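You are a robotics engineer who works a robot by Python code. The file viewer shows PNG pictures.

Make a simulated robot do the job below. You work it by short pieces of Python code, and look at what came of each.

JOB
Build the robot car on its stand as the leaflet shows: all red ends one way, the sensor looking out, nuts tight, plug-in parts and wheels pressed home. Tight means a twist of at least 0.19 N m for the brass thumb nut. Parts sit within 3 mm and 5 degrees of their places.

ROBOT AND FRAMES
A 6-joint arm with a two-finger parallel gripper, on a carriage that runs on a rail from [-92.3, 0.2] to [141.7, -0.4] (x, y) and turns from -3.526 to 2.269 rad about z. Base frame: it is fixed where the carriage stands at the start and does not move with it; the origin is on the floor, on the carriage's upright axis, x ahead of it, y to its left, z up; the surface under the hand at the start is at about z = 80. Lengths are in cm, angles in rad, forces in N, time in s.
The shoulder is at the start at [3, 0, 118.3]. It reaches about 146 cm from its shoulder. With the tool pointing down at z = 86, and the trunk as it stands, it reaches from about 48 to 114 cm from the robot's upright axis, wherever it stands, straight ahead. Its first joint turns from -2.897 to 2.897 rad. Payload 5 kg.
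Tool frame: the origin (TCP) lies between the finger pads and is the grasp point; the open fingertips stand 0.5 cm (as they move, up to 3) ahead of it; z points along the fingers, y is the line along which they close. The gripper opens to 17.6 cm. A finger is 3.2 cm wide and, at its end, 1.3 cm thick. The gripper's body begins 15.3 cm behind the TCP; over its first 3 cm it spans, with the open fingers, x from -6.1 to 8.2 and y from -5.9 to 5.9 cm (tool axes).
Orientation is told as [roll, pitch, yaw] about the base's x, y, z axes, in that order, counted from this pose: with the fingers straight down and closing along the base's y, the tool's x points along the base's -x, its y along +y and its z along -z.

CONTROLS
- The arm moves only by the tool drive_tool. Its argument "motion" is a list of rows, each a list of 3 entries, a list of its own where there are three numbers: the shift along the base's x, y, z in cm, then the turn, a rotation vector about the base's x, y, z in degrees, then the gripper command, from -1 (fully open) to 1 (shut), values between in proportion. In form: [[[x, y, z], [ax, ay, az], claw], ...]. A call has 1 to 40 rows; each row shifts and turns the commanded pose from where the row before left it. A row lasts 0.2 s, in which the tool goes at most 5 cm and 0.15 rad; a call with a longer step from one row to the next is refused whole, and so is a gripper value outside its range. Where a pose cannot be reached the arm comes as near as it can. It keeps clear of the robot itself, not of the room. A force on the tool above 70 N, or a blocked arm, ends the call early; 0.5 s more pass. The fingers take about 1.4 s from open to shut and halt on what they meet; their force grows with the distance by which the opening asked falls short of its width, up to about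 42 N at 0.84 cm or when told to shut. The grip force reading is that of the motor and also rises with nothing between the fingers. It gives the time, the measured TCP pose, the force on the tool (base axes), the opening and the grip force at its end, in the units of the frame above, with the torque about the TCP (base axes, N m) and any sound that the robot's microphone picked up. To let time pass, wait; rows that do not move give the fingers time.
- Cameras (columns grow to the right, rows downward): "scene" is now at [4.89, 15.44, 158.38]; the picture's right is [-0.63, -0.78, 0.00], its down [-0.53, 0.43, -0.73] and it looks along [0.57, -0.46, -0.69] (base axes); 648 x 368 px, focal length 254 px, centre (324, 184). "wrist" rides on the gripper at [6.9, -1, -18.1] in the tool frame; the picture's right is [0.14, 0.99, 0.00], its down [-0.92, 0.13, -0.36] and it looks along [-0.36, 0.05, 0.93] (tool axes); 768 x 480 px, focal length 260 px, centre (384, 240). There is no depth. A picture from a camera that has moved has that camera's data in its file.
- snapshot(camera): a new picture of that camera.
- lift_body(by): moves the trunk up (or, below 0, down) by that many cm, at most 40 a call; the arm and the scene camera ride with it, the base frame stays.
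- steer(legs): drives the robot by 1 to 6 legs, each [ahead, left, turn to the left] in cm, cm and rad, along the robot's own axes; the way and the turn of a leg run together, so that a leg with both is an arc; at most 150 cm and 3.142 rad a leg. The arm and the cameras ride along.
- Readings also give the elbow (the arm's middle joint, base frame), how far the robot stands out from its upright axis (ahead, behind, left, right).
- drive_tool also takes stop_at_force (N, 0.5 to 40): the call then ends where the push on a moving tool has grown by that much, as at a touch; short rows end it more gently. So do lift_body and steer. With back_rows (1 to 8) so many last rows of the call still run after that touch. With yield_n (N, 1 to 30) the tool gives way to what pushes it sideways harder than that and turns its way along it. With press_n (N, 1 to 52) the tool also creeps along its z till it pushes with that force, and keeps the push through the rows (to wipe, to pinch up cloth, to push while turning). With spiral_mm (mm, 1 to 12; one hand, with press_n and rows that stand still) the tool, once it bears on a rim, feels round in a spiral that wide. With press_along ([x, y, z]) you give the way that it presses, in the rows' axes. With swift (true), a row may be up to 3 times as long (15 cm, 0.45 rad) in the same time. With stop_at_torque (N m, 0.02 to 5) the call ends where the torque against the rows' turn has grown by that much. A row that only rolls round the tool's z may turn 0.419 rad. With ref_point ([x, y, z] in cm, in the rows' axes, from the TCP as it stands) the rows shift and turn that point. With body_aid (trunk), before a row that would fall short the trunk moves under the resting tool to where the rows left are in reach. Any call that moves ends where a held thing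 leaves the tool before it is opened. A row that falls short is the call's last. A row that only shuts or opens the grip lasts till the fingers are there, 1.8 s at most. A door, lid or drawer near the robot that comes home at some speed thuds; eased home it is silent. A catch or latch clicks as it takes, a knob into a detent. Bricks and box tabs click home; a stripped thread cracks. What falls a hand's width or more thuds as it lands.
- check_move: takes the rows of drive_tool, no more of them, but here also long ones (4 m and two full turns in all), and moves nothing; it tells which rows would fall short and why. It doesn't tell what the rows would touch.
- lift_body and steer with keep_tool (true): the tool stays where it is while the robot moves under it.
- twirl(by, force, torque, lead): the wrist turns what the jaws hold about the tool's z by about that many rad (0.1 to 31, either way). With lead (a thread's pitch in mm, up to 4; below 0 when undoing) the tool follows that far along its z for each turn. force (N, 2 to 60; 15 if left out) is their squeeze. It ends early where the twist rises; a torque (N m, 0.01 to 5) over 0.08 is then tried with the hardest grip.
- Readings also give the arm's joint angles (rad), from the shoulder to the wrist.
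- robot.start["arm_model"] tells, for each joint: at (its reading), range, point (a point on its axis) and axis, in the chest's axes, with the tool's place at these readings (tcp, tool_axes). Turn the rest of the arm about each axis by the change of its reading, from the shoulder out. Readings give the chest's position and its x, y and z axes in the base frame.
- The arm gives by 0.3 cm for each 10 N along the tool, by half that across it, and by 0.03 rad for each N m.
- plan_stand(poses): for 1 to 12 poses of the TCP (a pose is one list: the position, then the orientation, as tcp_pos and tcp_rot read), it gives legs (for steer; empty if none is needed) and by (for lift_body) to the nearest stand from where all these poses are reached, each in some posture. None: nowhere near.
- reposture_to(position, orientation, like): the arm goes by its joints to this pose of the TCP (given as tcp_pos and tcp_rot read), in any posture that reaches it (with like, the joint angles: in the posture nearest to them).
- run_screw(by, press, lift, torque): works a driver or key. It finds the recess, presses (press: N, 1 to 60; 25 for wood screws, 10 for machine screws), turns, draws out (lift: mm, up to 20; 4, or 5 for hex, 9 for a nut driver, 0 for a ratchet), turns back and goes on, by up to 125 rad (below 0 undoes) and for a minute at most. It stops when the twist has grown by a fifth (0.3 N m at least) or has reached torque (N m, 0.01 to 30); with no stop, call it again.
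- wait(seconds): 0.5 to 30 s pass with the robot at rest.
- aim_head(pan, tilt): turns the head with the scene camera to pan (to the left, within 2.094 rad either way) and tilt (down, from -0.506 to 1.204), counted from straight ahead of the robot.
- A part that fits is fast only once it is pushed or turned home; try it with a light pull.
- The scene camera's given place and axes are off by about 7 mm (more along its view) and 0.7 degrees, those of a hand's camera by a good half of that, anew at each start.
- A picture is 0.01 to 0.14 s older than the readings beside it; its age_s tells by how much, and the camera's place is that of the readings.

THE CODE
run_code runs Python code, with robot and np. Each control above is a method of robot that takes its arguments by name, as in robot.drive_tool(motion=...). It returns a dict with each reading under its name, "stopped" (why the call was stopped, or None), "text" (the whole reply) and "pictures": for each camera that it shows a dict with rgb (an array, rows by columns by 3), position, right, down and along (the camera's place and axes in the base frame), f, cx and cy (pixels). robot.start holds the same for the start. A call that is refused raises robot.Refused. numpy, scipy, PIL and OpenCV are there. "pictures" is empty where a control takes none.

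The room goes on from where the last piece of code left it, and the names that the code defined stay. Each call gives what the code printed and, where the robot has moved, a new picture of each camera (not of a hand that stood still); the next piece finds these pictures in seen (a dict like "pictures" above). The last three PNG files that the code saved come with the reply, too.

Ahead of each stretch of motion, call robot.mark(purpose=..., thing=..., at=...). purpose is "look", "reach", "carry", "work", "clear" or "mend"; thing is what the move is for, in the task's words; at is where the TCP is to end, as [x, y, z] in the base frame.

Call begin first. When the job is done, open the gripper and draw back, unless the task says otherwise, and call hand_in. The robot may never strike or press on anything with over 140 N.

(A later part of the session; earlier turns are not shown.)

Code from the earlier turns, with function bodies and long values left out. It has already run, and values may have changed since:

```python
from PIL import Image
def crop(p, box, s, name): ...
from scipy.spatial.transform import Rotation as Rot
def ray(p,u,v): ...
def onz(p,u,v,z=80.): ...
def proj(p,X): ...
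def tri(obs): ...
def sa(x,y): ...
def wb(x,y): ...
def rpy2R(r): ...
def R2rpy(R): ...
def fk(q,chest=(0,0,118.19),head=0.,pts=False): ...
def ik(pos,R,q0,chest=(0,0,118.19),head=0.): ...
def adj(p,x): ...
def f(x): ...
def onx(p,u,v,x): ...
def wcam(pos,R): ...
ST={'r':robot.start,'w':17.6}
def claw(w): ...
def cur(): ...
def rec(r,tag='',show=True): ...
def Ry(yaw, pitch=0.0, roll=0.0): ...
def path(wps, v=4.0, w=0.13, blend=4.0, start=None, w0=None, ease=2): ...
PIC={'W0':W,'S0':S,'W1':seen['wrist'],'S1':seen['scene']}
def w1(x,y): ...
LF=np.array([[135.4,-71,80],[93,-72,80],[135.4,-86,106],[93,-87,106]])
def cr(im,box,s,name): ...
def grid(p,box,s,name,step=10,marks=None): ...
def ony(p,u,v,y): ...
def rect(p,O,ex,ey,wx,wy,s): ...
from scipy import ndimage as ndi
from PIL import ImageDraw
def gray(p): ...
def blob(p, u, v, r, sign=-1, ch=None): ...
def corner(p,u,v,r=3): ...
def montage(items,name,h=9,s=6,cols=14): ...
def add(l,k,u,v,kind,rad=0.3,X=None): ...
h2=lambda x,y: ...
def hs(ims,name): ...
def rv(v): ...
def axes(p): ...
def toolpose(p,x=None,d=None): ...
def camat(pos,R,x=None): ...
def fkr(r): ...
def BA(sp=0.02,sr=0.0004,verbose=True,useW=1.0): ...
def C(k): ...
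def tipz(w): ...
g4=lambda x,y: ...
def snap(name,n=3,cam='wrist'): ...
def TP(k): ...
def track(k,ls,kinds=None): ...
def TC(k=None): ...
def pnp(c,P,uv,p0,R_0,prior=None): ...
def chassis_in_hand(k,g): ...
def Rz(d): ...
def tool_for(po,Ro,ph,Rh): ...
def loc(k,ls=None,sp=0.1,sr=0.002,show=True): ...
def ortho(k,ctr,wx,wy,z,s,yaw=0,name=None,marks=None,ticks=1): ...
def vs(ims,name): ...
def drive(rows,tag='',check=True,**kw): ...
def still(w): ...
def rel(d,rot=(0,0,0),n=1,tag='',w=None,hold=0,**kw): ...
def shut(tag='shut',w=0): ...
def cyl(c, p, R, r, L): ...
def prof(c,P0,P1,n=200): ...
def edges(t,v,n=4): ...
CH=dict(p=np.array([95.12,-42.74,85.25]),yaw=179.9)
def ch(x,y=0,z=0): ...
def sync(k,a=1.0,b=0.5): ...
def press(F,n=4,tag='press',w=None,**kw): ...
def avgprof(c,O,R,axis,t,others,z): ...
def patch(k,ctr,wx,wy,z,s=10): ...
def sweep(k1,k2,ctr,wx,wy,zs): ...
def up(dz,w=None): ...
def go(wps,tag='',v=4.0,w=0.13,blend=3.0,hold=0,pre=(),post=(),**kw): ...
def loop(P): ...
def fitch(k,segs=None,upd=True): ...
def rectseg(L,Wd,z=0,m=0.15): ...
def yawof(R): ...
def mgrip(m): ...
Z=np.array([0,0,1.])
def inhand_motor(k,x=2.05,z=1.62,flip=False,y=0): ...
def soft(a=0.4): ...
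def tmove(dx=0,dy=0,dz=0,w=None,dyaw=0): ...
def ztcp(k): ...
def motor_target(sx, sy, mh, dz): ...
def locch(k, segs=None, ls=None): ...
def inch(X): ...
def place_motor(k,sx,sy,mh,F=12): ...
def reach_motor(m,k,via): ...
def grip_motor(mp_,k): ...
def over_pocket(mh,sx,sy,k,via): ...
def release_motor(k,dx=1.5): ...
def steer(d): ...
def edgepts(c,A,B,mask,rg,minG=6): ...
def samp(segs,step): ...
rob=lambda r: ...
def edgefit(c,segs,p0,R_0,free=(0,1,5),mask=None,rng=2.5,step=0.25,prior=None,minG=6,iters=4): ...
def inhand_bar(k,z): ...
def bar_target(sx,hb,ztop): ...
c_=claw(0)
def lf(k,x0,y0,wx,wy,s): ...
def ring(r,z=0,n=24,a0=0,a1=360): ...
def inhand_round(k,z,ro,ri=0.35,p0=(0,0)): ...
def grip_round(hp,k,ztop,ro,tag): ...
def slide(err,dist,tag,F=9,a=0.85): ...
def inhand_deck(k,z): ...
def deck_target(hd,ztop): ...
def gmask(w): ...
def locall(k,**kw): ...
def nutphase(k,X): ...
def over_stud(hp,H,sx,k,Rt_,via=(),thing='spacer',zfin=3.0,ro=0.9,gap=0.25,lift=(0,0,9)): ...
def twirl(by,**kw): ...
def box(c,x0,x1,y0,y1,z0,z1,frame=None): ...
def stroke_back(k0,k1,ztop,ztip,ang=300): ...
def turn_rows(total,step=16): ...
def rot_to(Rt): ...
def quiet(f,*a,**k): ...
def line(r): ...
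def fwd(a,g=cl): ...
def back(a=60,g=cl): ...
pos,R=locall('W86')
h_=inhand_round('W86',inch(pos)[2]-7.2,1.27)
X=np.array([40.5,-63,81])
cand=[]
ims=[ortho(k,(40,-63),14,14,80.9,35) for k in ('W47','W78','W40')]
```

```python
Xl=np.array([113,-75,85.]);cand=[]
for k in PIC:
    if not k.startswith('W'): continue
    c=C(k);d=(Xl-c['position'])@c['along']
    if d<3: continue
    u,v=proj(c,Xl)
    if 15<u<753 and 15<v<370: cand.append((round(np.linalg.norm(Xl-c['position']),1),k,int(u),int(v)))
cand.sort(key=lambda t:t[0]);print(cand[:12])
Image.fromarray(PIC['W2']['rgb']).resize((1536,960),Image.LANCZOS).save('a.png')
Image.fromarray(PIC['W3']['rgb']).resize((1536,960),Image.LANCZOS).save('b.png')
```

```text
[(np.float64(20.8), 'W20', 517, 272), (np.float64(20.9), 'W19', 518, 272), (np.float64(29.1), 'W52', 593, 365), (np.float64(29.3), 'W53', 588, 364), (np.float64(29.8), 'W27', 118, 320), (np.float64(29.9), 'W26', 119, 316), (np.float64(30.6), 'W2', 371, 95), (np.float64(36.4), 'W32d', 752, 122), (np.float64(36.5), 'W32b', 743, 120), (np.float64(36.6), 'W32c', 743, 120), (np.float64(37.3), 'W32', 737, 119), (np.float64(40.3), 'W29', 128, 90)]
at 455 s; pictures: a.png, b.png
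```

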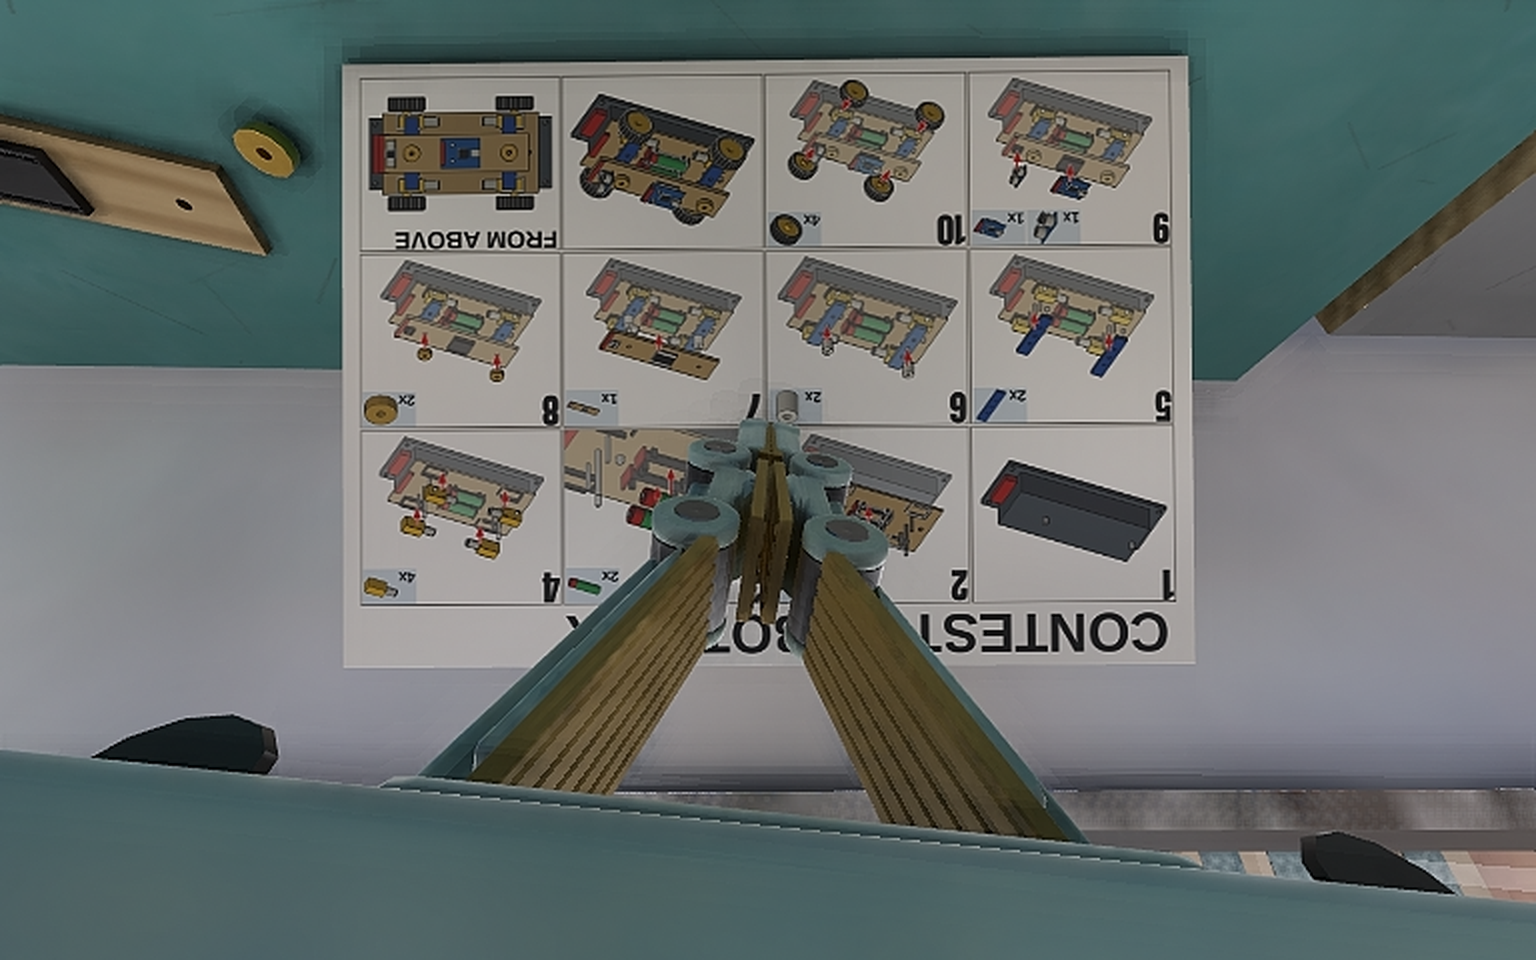

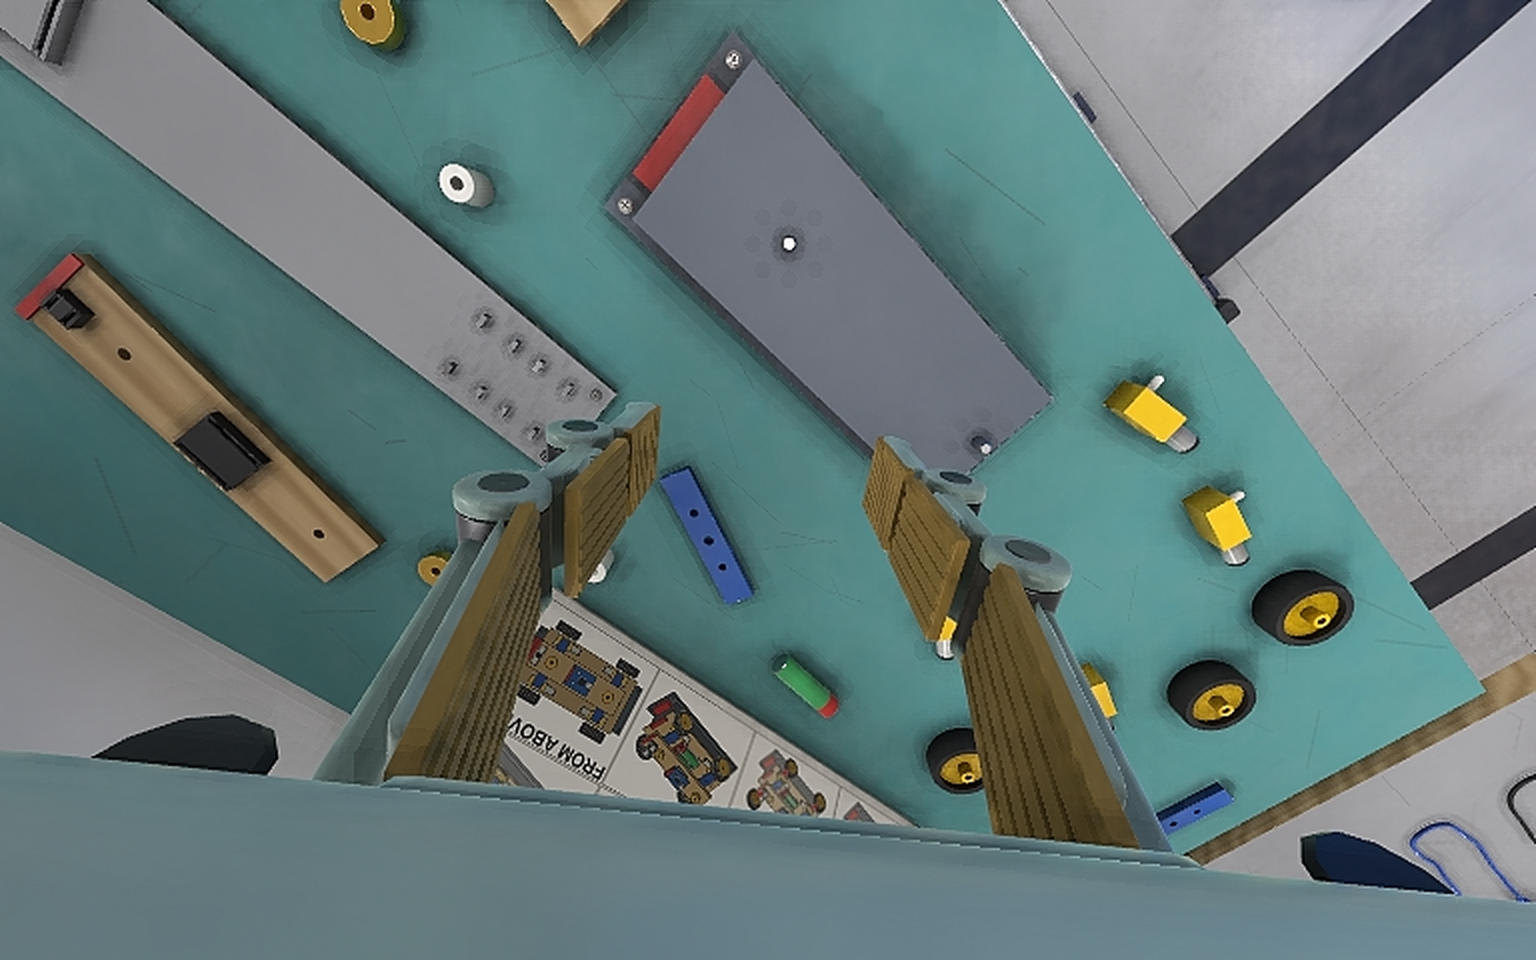

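```python
X=np.array([60.5,-48.4,81.3]);cand=[]
for k in PIC:
    if not k.startswith('W'): continue
    c=C(k);d=(X-c['position'])@c['along']
    if d<3: continue
    u,v=proj(c,X)
    if 15<u<753 and 15<v<370: cand.append((round(d,1),k,int(u),int(v),np.round(c['position'],0)))
cand.sort(key=lambda t:t[0]);print(*cand[:24],sep='\n')
def sview(k,X=X,half=3.2,px=450,marks=None):
    c=C(k);u,v=proj(c,X);h=int(half*260/((X-c['position'])@c['along'])*1.15);u=int(u);v=int(v)
    im=grid(PIC[k],(u-h,v-h,u+h,v+h),px/(2*h),None,marks=marks(c) if marks else None);ImageDraw.Draw(im).text((40,px-20),k,fill=(255,255,0));return im
ims=[sview(t[1]) for t in cand[:12]]
hs(ims[:4],'a.png');hs(ims[4:8],'b.png');hs(ims[8:],'c.png')
```

```text
(np.float64(18.7), 'W72', 391, 139, array([ 60., -49., 101.]))
(np.float64(18.7), 'W73', 393, 138, array([ 60., -49., 101.]))
(np.float64(18.9), 'W49', 192, 150, array([ 74., -46., 101.]))
(np.float64(19.0), 'W48', 194, 154, array([ 74., -45., 101.]))
(np.float64(19.1), 'W5', 199, 176, array([ 58., -35., 101.]))
(np.float64(19.3), 'W6', 200, 176, array([ 58., -35., 101.]))
(np.float64(19.4), 'W12', 346, 163, array([ 63., -50., 101.]))
(np.float64(19.4), 'W13', 347, 163, array([ 63., -50., 101.]))
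(np.float64(26.3), 'W4', 252, 156, array([ 59., -35., 109.]))
(np.float64(27.7), 'W79', 614, 83, array([ 86., -50., 113.]))
(np.float64(28.9), 'W41', 134, 223, array([ 87., -36., 109.]))
(np.float64(29.8), 'W51', 142, 219, array([ 87., -36., 110.]))
(np.float64(31.6), 'W75', 610, 186, array([ 89., -50., 113.]))
(np.float64(31.9), 'W55', 37, 194, array([102., -36., 113.]))
(np.float64(32.3), 'W67', 725, 205, array([103., -50., 113.]))
(np.float64(32.7), 'W74b', 602, 184, array([ 89., -50., 114.]))
(np.float64(33.1), 'W45', 49, 194, array([102., -36., 114.]))
(np.float64(33.1), 'W74', 600, 182, array([ 89., -50., 115.]))
(np.float64(33.2), 'W54b', 50, 192, array([102., -36., 114.]))
(np.float64(33.4), 'W66b', 714, 203, array([104., -50., 114.]))
(np.float64(33.6), 'W66', 712, 199, array([103., -50., 115.]))
(np.float64(33.8), 'W40', 171, 211, array([ 87., -36., 114.]))
(np.float64(33.8), 'W50b', 171, 208, array([ 87., -36., 114.]))
(np.float64(33.9), 'W44', 57, 194, array([102., -36., 115.]))
at 455 s; pictures: a.png, b.png, c.png
```

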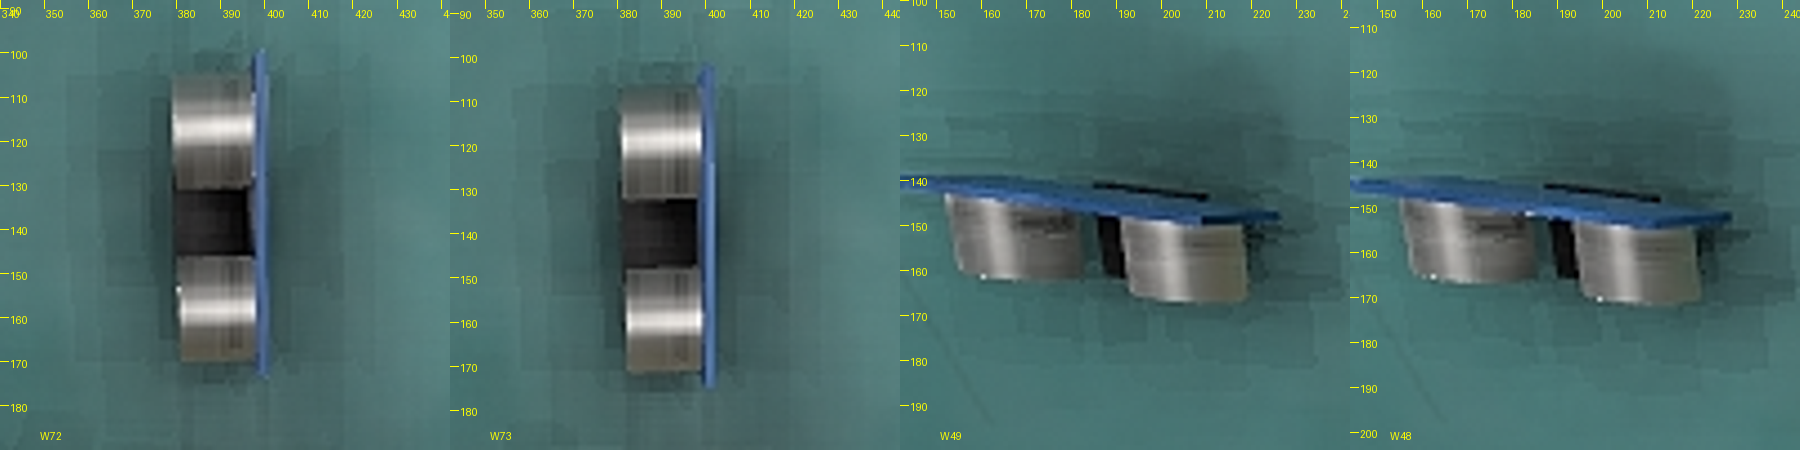

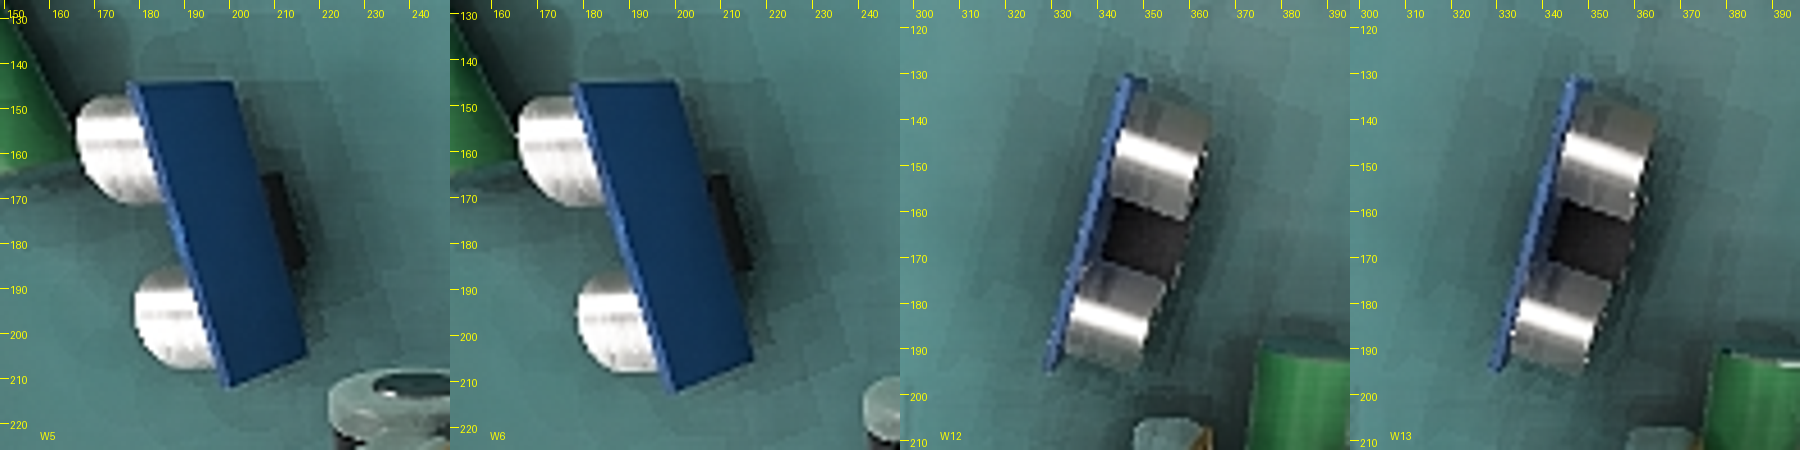

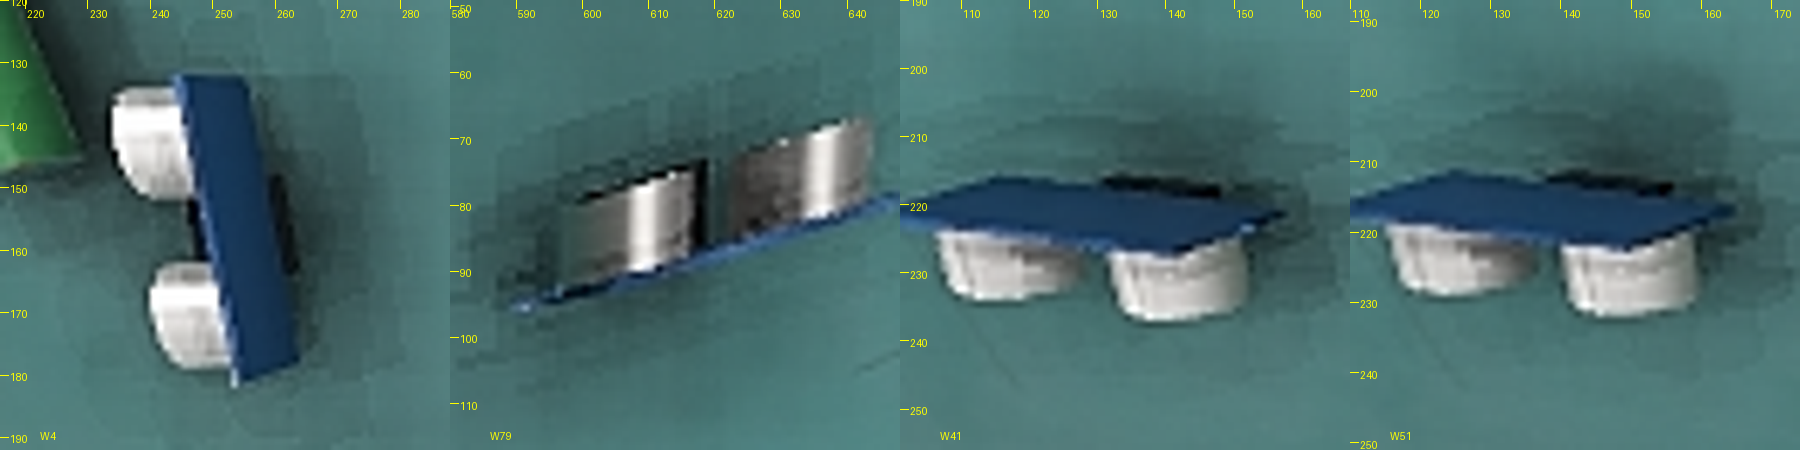

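```python
a,ra=tri([(C('W72'),400.3,99),(C('W5'),180,144.3),(C('W4'),245.3,132)]);print(a,ra)
b,rb=tri([(C('W72'),400.6,173.2),(C('W5'),200.3,211.8),(C('W48'),209.8,152.3),(C('W4'),254,181.7)]);print(b,rb)
c1,rc=tri([(C('W5'),217,204.5),(C('W48'),228,151.3),(C('W4'),263.6,177.5),(C('W41'),157,221)]);print(c1,rc)
d1,rd=tri([(C('W5'),216.3,185),(C('W48'),212.3,147.5),(C('W41'),148,217.3)]);print(d1,rd)
e1,re_=tri([(C('W5'),211,164.3),(C('W48'),187,143.6),(C('W41'),130.3,215.7)]);print(e1,re_)
print(onz(C('W5'),216.3,185,79.83),onz(C('W5'),211,164.3,79.83))
print(np.linalg.norm(a-b),np.degrees(np.arctan2(*(b-a)[1::-1])))
ims=[ortho('W72',(60.5,-48.4),6,4,z,90) for z in (80.5,81.6,82.6)];hs(ims,'a.png')
ims=[ortho('W12',(60.5,-48.4),6,4,z,90) for z in (80.5,81.6,82.6)];hs(ims,'b.png')
```

```text
[ 58.221 -47.879  82.977] [[0.1, 1.3], [-0.2, -0.4], [-0.1, -0.5]]
[ 62.72  -47.847  83.038] [[-0.1, 0.6], [-0.5, 0.3], [-0.2, 0.4], [0.7, -0.5]]
[ 62.692 -47.886  80.861] [[0.6, -0.2], [-0.4, 0.4], [0.2, 0.2], [-0.0, 0.1]]
[ 61.285 -47.828  80.367] [[1.1, 0.1], [0.1, 0.3], [-0.3, 0.3]]
[ 59.68  -47.729  80.689] [[-0.6, -0.2], [0.5, -0.2], [-0.1, -0.2]]
[ 61.352 -48.254  79.83 ] [ 59.758 -48.243  79.83 ]
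4.499320692362356 0.4081714047619708
at 455 s; pictures: a.png, b.png
```

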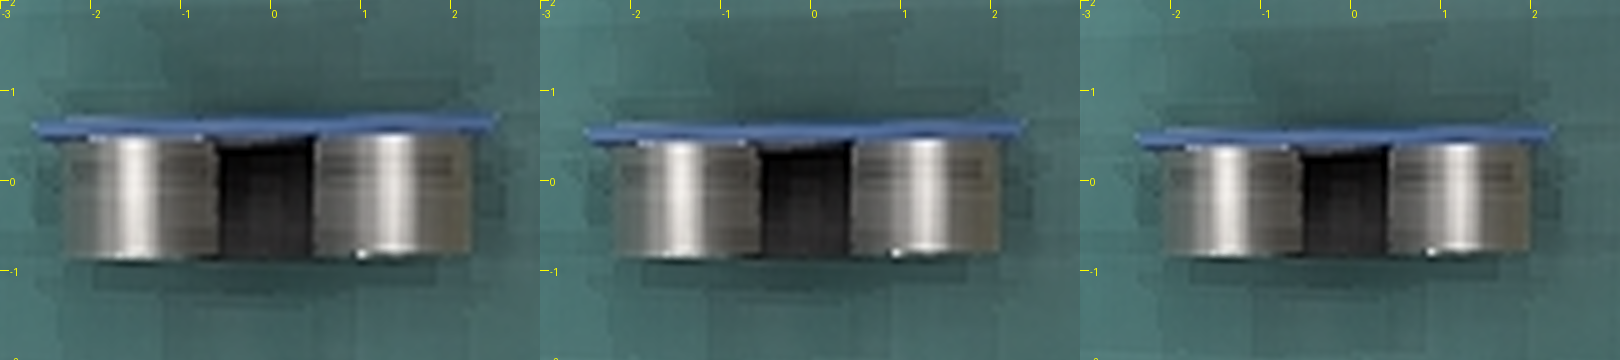

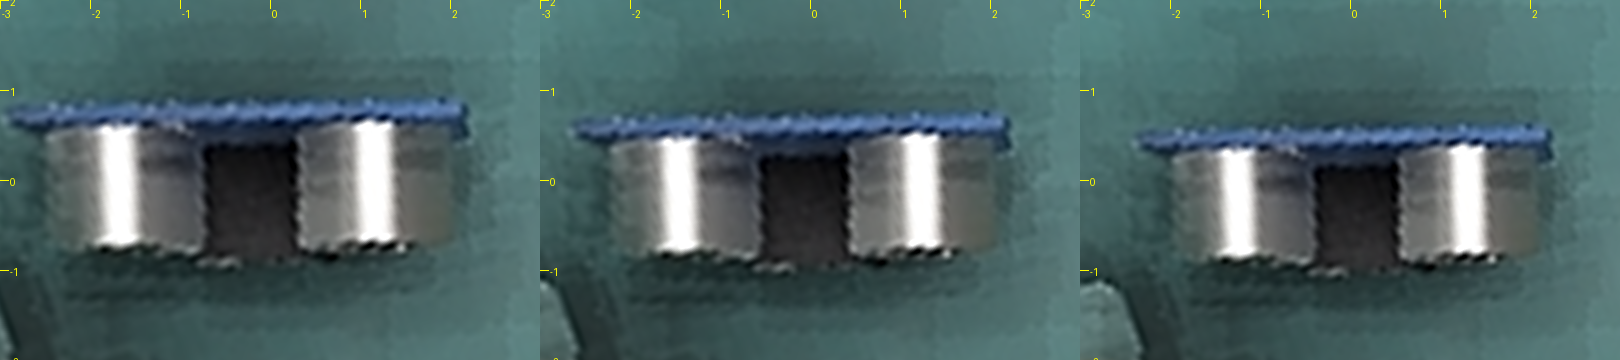

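```python
def cortho(k,x,y,z,wx,wy,s,marks=None):
    im=ortho(k,ch(x,y,z)[:2],wx,wy,CH['p'][2]+z,s,yaw=CH['yaw'],marks=marks);ImageDraw.Draw(im).text((30,im.height-14),k,fill=(255,255,0));return im
sq=lambda a,b:np.array([(-a,-b),(a,-b),(a,b),(-a,b),(-a,-b)])
ks_=['W81','W82','W83','W84','W85','W86','W80','W77']
ims=[cortho(k,10.8,0,6.67,3,3,150) for k in ks_]
for k in ks_: print(k,inch(C(k)['position']))
hs(ims[:4],'a.png');hs(ims[4:],'b.png')
m=np.mean([np.asarray(i,float) for i in ims[:6]],0);Image.fromarray(np.clip(m*2.2,0,255).astype(np.uint8)).resize((900,900)).save('c.png')
```

```text
W81 [13.757  3.659 27.482]
W82 [14.199 -2.866 27.543]
W83 [14.6   -1.337 27.532]
W84 [14.595  1.438 27.568]
W85 [14.476 -1.962 27.59 ]
W86 [14.306 -2.607 27.481]
W80 [13.343 -3.869 27.963]
W77 [ 0.152  0.583 27.896]
at 455 s; pictures: a.png, b.png, c.png
```

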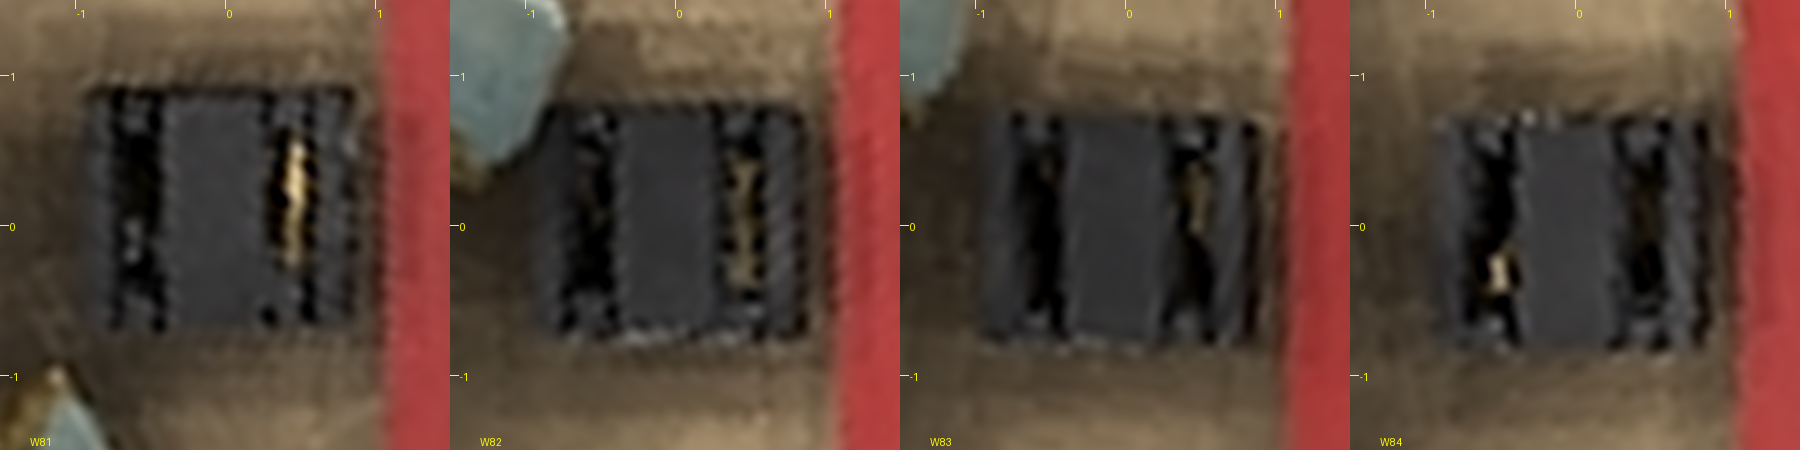

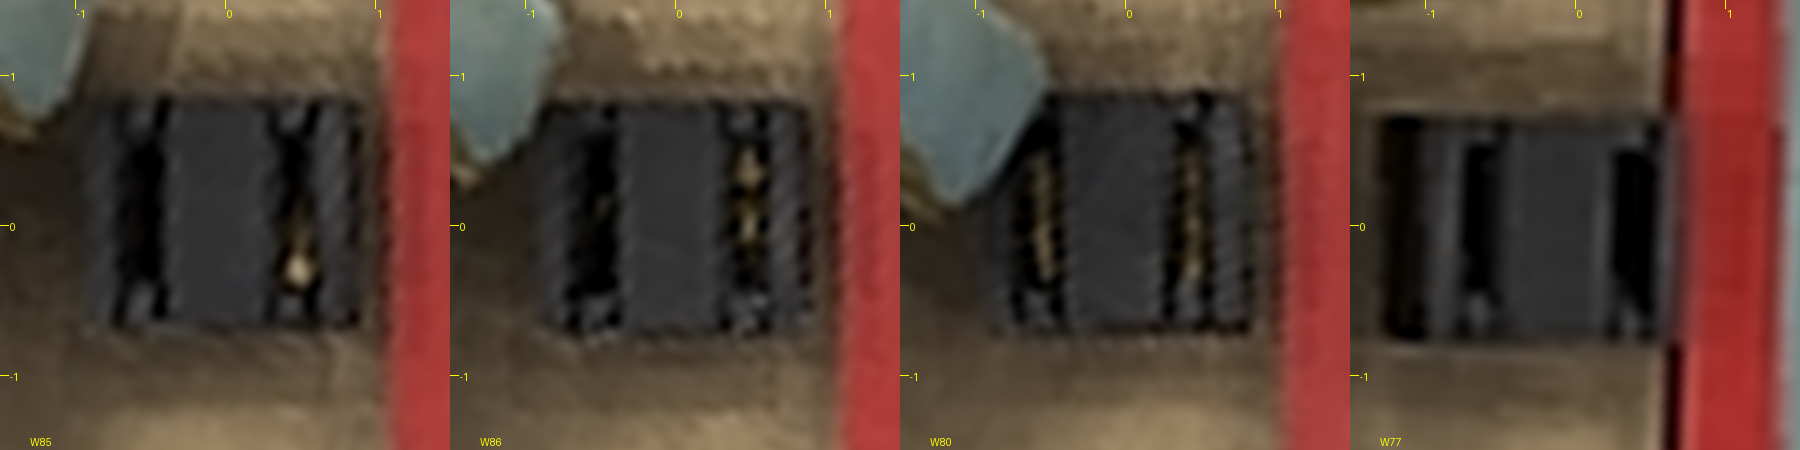

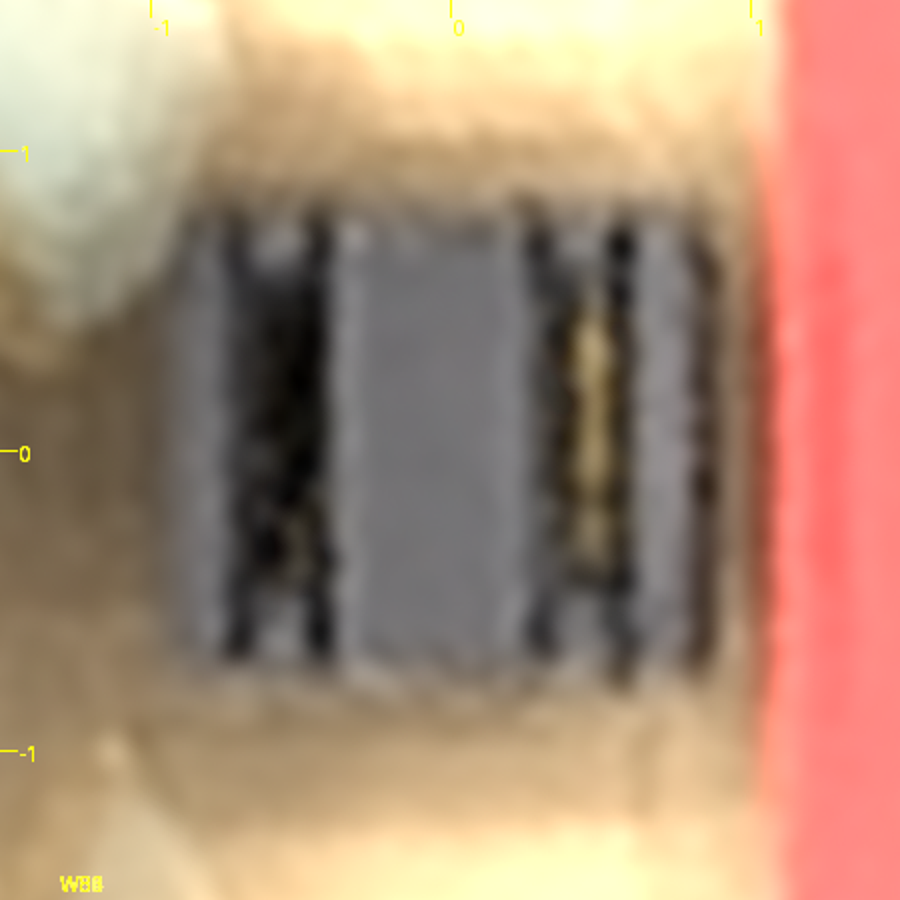

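```python
q0=ST['r']['joint angles'];chest=ST['r']['chest position']
for P_,yw in [((60.47,-48.55,84.3),0),((60.47,-48.55,90),0),((39.5,-64.5,83),-23)]:
    q,e=ik(np.array(P_),Ry(yw),q0,chest);print(np.round(q,3),round(e,3))
print(tipz(1.36),tipz(3.0),tipz(4.4),tipz(6))
```

```text
[ 1.173  0.715  0.     2.382 -0.     0.044 -1.172] 0.0
[ 1.173  0.608  0.     2.377 -0.     0.157 -1.173] 0.0
[ 1.58   0.786  0.     2.122 -0.     0.234 -1.178] 0.0
2.699879300057921 2.849766173889188 2.9158916379843056 2.923468041022881
at 455 s; pictures: none, as the robot has not moved
```

```python
ST['cmd']=(TP('W86')[0],rpy2R(ST['r']['tcp_rot']))
p=ST['cmd'][0]
robot.mark(purpose='clear',thing='brass thumb nut',at=(p+[0,0,3]).tolist())
r=drive([still(3.2),up(1.0),up(2.0)][:1]+[[[0,0,1.0],[0,0,0],claw(3.2)],[[0,0,2.0],[0,0,0],claw(3.2)]],'clear')
pt=np.array([60.47,-48.55,84.4])
robot.mark(purpose='reach',thing='ultrasonic sensor',at=pt.tolist())
r=go([([76,-45,98.3],Ry(-15),None),(pt+[0.5,0,7],Ry(0.4),None),(pt+0.5*Z,None,None)],'to sensor',v=3.5,blend=3,post=[up(-0.3),up(-0.2)])
snap('W87');pos,R=locall('W87')
def sensor_marks(c,f):
    return box(c,-.68,-.52,-2.25,2.25,1.1,3.17,frame=f)+[proj(c,np.array([f(x,y0+0.8*np.cos(a),2.15+0.8*np.sin(a)) for a in np.linspace(0,6.283,25)])) for x in (-.52,.68) for y0 in (-1.3,1.3)]
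SN=dict(p=np.array([60.47,-48.55,79.83]),R=Rz(-89.6))
grid(PIC['W87'],(330,180,440,290),9,'a.png',marks=sensor_marks(C('W87'),lambda x,y,z:SN['p']+SN['R']@[x,y,z]))
```

```text
131 clear t 456.6 pos [87.47, -42.78, 97.65] rot [0.004, -0.008, -0.487] F [0.3, 0.3, -1.4] T [0.08, 0.01, 0.05] w 3.21 gf 0.1 q [0.735, 0.56, 0.0, 2.114, 0.01, 0.461, -0.255]  
   > joints allow a turn about the tool's z of: [3.142, -2.618]
   meas-cmd [-0.04  0.01 -0.06] [-0.001 -0.003  0.007]
132 to sensor t 459.8 pos [60.63, -48.49, 84.61] rot [0.002, 0.0, 0.012] F [-0.3, -0.1, -0.5] T [-0.03, 0.01, -0.01] w 3.21 gf 0.0 q [1.171, 0.71, 0.0, 2.381, 0.03, 0.054, -1.213]  
   > joints allow a turn about the tool's z of: [4.363, -1.92]
   meas-cmd [0.16 0.06 0.21] [0.002 0.    0.005]
W87 loc [ 60.535 -48.501  84.511] [0.004 0.001 0.013] edges 0 None pts ['ss1'] 0.02 CH [ 95.049 -42.814] 180.0
at 460 s; pictures: scene, wrist, a.png
```

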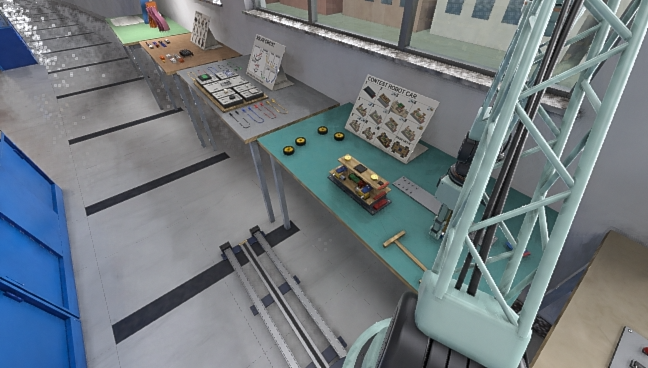

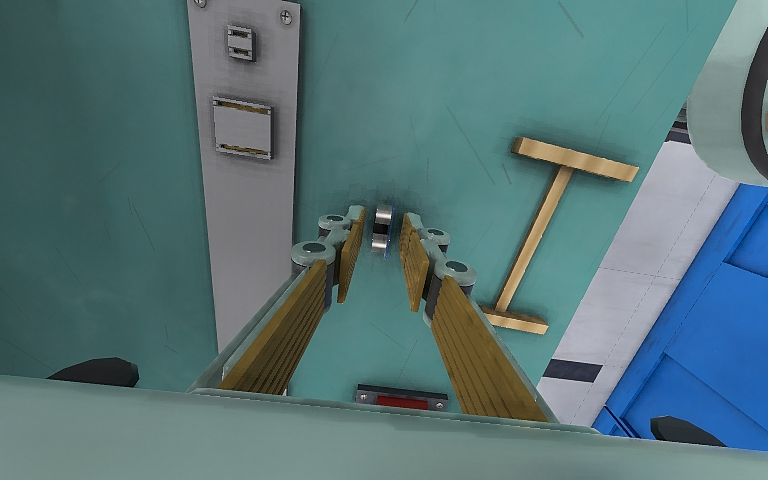

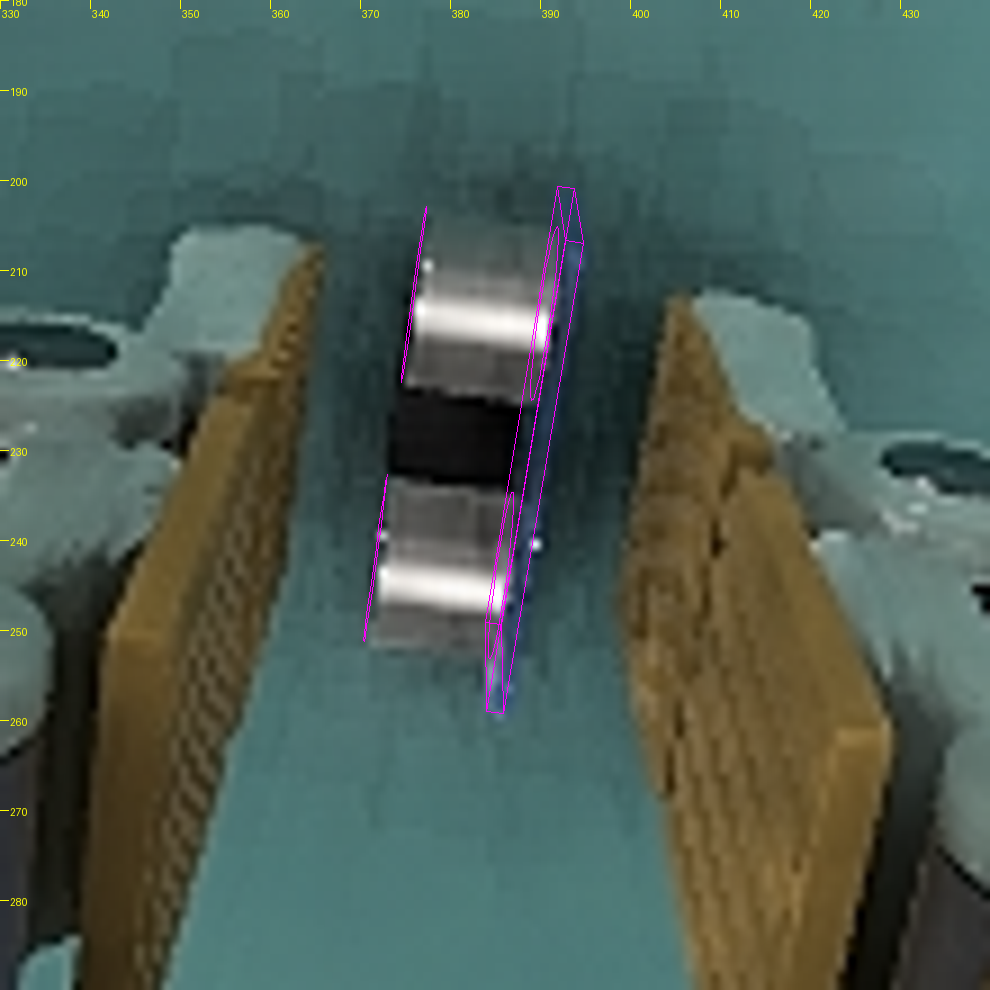

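```python
SNSEG=[((-.68,-2.1,3.17),(-.68,2.1,3.17))]+[((-.45,y0+s*0.8*0.945,2.15+s*0.26*sg),(.6,y0+s*0.8*0.945,2.15+s*0.26*sg)) for y0 in (-1.3,1.3) for s in (-1,1) for sg in (1,)]
def sensor_y(k,z):
    # centre along the board from the two edges of the dark gap between the eyes and the board's near end (tool frame)
    c=TC(k);xs=np.arange(-3,3,0.02);P=np.array([[x,y,z] for x in xs for y in np.linspace(-0.45,0.3,9)])
    uv=proj(c,P);g=ndi.map_coordinates(gray(PIC[k]),[uv[:,1]-.5,uv[:,0]-.5],order=1).reshape(len(xs),-1).mean(1)
    i0=np.argmin(np.abs(xs));lo=np.median(g[i0-12:i0+12]);out=[]
    for s in (-1,1):
        hi=np.median(g[i0+s*34:i0+s*40:s]);i=i0
        while g[i]<(lo+hi)/2: i+=s
        out.append(xs[i-s]+s*0.02*((lo+hi)/2-g[i-s])/(g[i]-g[i-s]))
    return out
pos,R=TP('W87');print(R.T@(SN['p']-pos),sensor_y('W87',pos[2]-81.98))
r=drive([tmove(0.03,-0.03,0.1,2.2),still(0)],'grip sensor')
snap('W88');pos,R=locall('W88');print(sensor_y('W88',pos[2]-81.98),ztcp('W88'))
gy=sensor_y('W88',pos[2]-81.98)
HS=dict(p=np.array([np.mean(gy),0,pos[2]-79.83]),R=np.array([[0,-1,0],[-1,0,0],[0,0,-1.]]))
grid(PIC['W88'],(330,180,440,290),9,'a.png',marks=sensor_marks(TC('W88'),lambda x,y,z:HS['p']+HS['R']@[x,y,z]))
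print(HS,R.T@SN['R'])
```

```text
[ 0.063 -0.066  4.681] [np.float64(-0.4091313483788431), np.float64(0.48603010805983826)]
133 grip sensor t 460.6 pos [60.58, -48.52, 84.22] rot [0.002, 0.0, 0.014] F [-1.0, -0.6, 0.0] T [0.01, -0.03, 0.01] w 1.33 gf 41.7 q [1.171, 0.716, 0.0, 2.381, 0.028, 0.049, -1.213]  
   > joints allow a turn about the tool's z of: [4.363, -2.094]
   meas-cmd [ 0.14  0.06 -0.08] [0.002 0.    0.007]
W88 loc [ 60.516 -48.497  84.248] [0.003 0.    0.013] edges 0 None pts ['ss1'] 0.01 CH [ 95.049 -42.814] 180.0
[np.float64(-0.4561148539993052), np.float64(0.41776972903453613)] 84.23726805883952
{'p': array([-0.019,  0.   ,  4.418]), 'R': array([[ 0., -1.,  0.],
       [-1.,  0.,  0.],
       [ 0.,  0., -1.]])} [[ 0.006 -1.    -0.   ]
 [-1.    -0.006  0.003]
 [-0.003 -0.    -1.   ]]
at 461 s; pictures: scene, wrist, a.png
```

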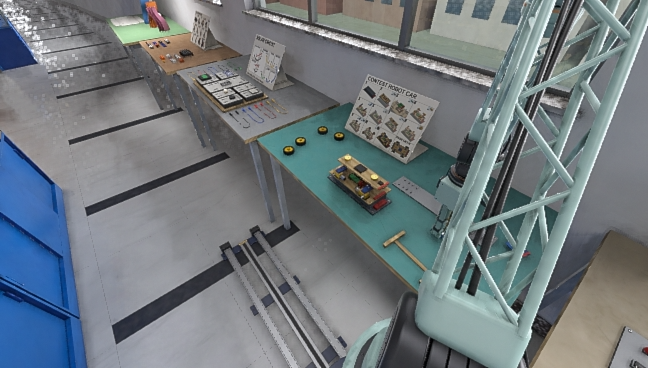

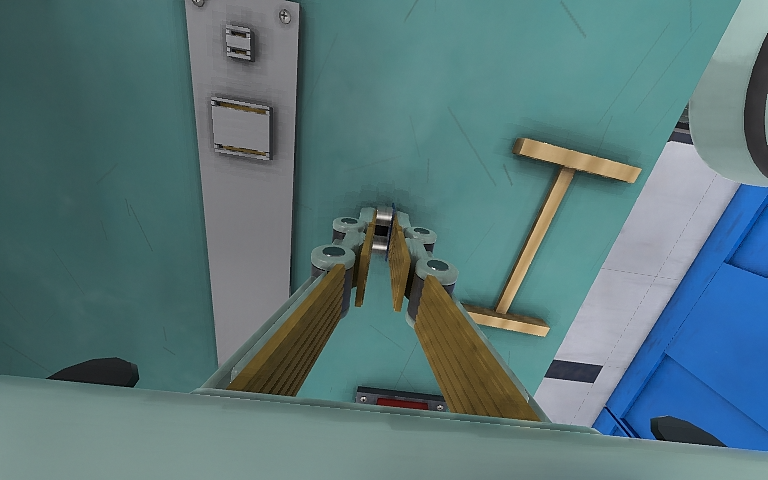

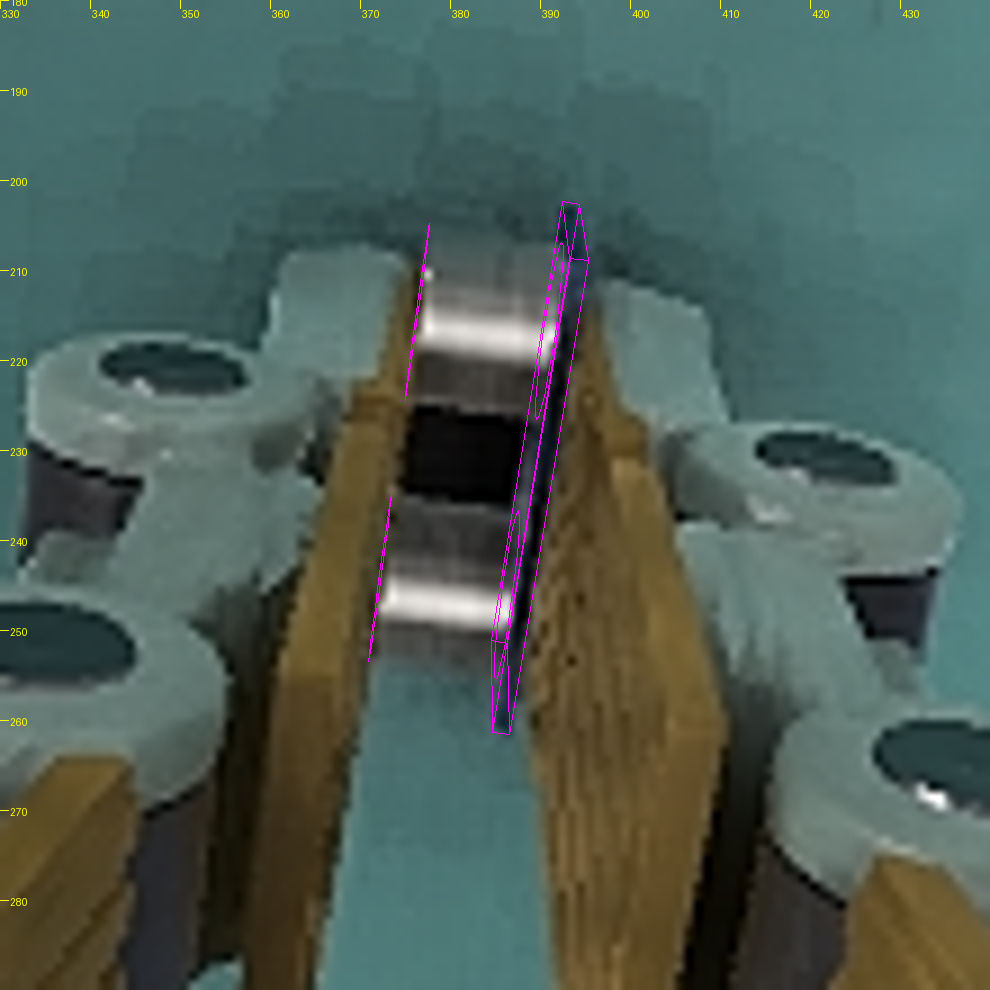

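```python
def over(H,xy,zs,k,via,thing,zfin,lift=(0,0,9),gap=0.25,yaw=0,v=4.0):
    def tgt(z): return tool_for(ch(xy[0],xy[1],z),Rz(CH['yaw']+yaw),H['p'],H['R'])
    robot.mark(purpose='carry',thing=thing,at=tgt(zfin)[0].tolist())
    p=ST['cmd'][0];pt,Rt=tgt(zs+1.35)
    r=go([(p+lift,None,None)]+list(via)+[(pt+2*Z,Rt,None),(pt,None,None)],'over',v=v,blend=2.5,post=[up(-0.2),up(-0.15)])
    def rep(k):
        snap(k);pos,R=locall(k);e=inch(pos+R@H['p']);print('  in chassis',e,'rot',np.degrees(Rot.from_matrix(R@H['R']@Rz(CH['yaw']+yaw).T).as_rotvec()).round(2));return pos,R,e
    rep(k);sync(k,a=0.75,b=0.5)
    r=go([(*tgt(zs+gap),None)],'trim',v=0.3,stop_at_force=5)
    pos,R,e=rep(k+'b')
    return ch(xy[0],xy[1],e[2])-(pos+R@H['p'])
err=over(HS,(10.71,0.02),6.67,'W89',[([70,-46.5,98.5],Ry(-45),None)],'ultrasonic sensor',6.05,gap=0.35)
print(err,sensor_y('W89b',HS['p'][2]-2.15))
c=C('W89b');grid(PIC['W89b'],(320,170,450,290),8,'a.png',marks=box(c,9.86,11.56,-.73,.77,5.97,6.67)+[proj(c,ch(7.5,0,7.33))])
```

```text
134 over t 464.7 pos [84.36, -42.76, 97.25] rot [0.002, 0.001, -1.566] F [0.5, 0.5, 0.0] T [0.01, 0.03, 0.0] w 1.33 gf 41.6 q [0.768, 0.546, 0.0, 2.161, 0.005, 0.433, 0.796]  
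   > joints allow a turn about the tool's z of: [2.094, -3.84]
   meas-cmd [ 0.02  0.05 -0.09] [ 0.001 -0.002  0.005]
W89 loc [ 84.306 -42.817  97.292] [ 0.002  0.001 -1.567] edges 60 0.09 pts ['ss2'] 0.4 CH [ 95.063 -42.789] 179.99
  in chassis [10.746  0.047  7.624] rot [ 0.04 -0.14  0.23]
   sync [-0.033 -0.002 -0.046] [ 0.001 -0.002  0.004]
135 trim t 466.0 pos [84.4, -42.65, 96.7] rot [0.002, 0.003, -1.564] F [0.0, -0.5, 0.5] T [-0.01, -0.01, 0.02] w 1.33 gf 41.4 q [0.766, 0.555, 0.0, 2.162, 0.005, 0.422, 0.796]  
   > joints allow a turn about the tool's z of: [2.094, -3.84]
   meas-cmd [0.05 0.14 0.01] [ 0.003 -0.002  0.007]
W89b loc [ 84.353 -42.736  96.747] [ 0.001  0.002 -1.565] edges 55 0.1 pts ['ss2'] 0.57 CH [ 95.051 -42.786] 180.01
  in chassis [10.694 -0.042  7.078] rot [ 0.11 -0.04  0.33]
[-0.016 -0.062  0.   ] [np.float64(-0.42439414121296065), np.float64(0.4239436276020861)]
at 466 s; pictures: scene, wrist, a.png
```

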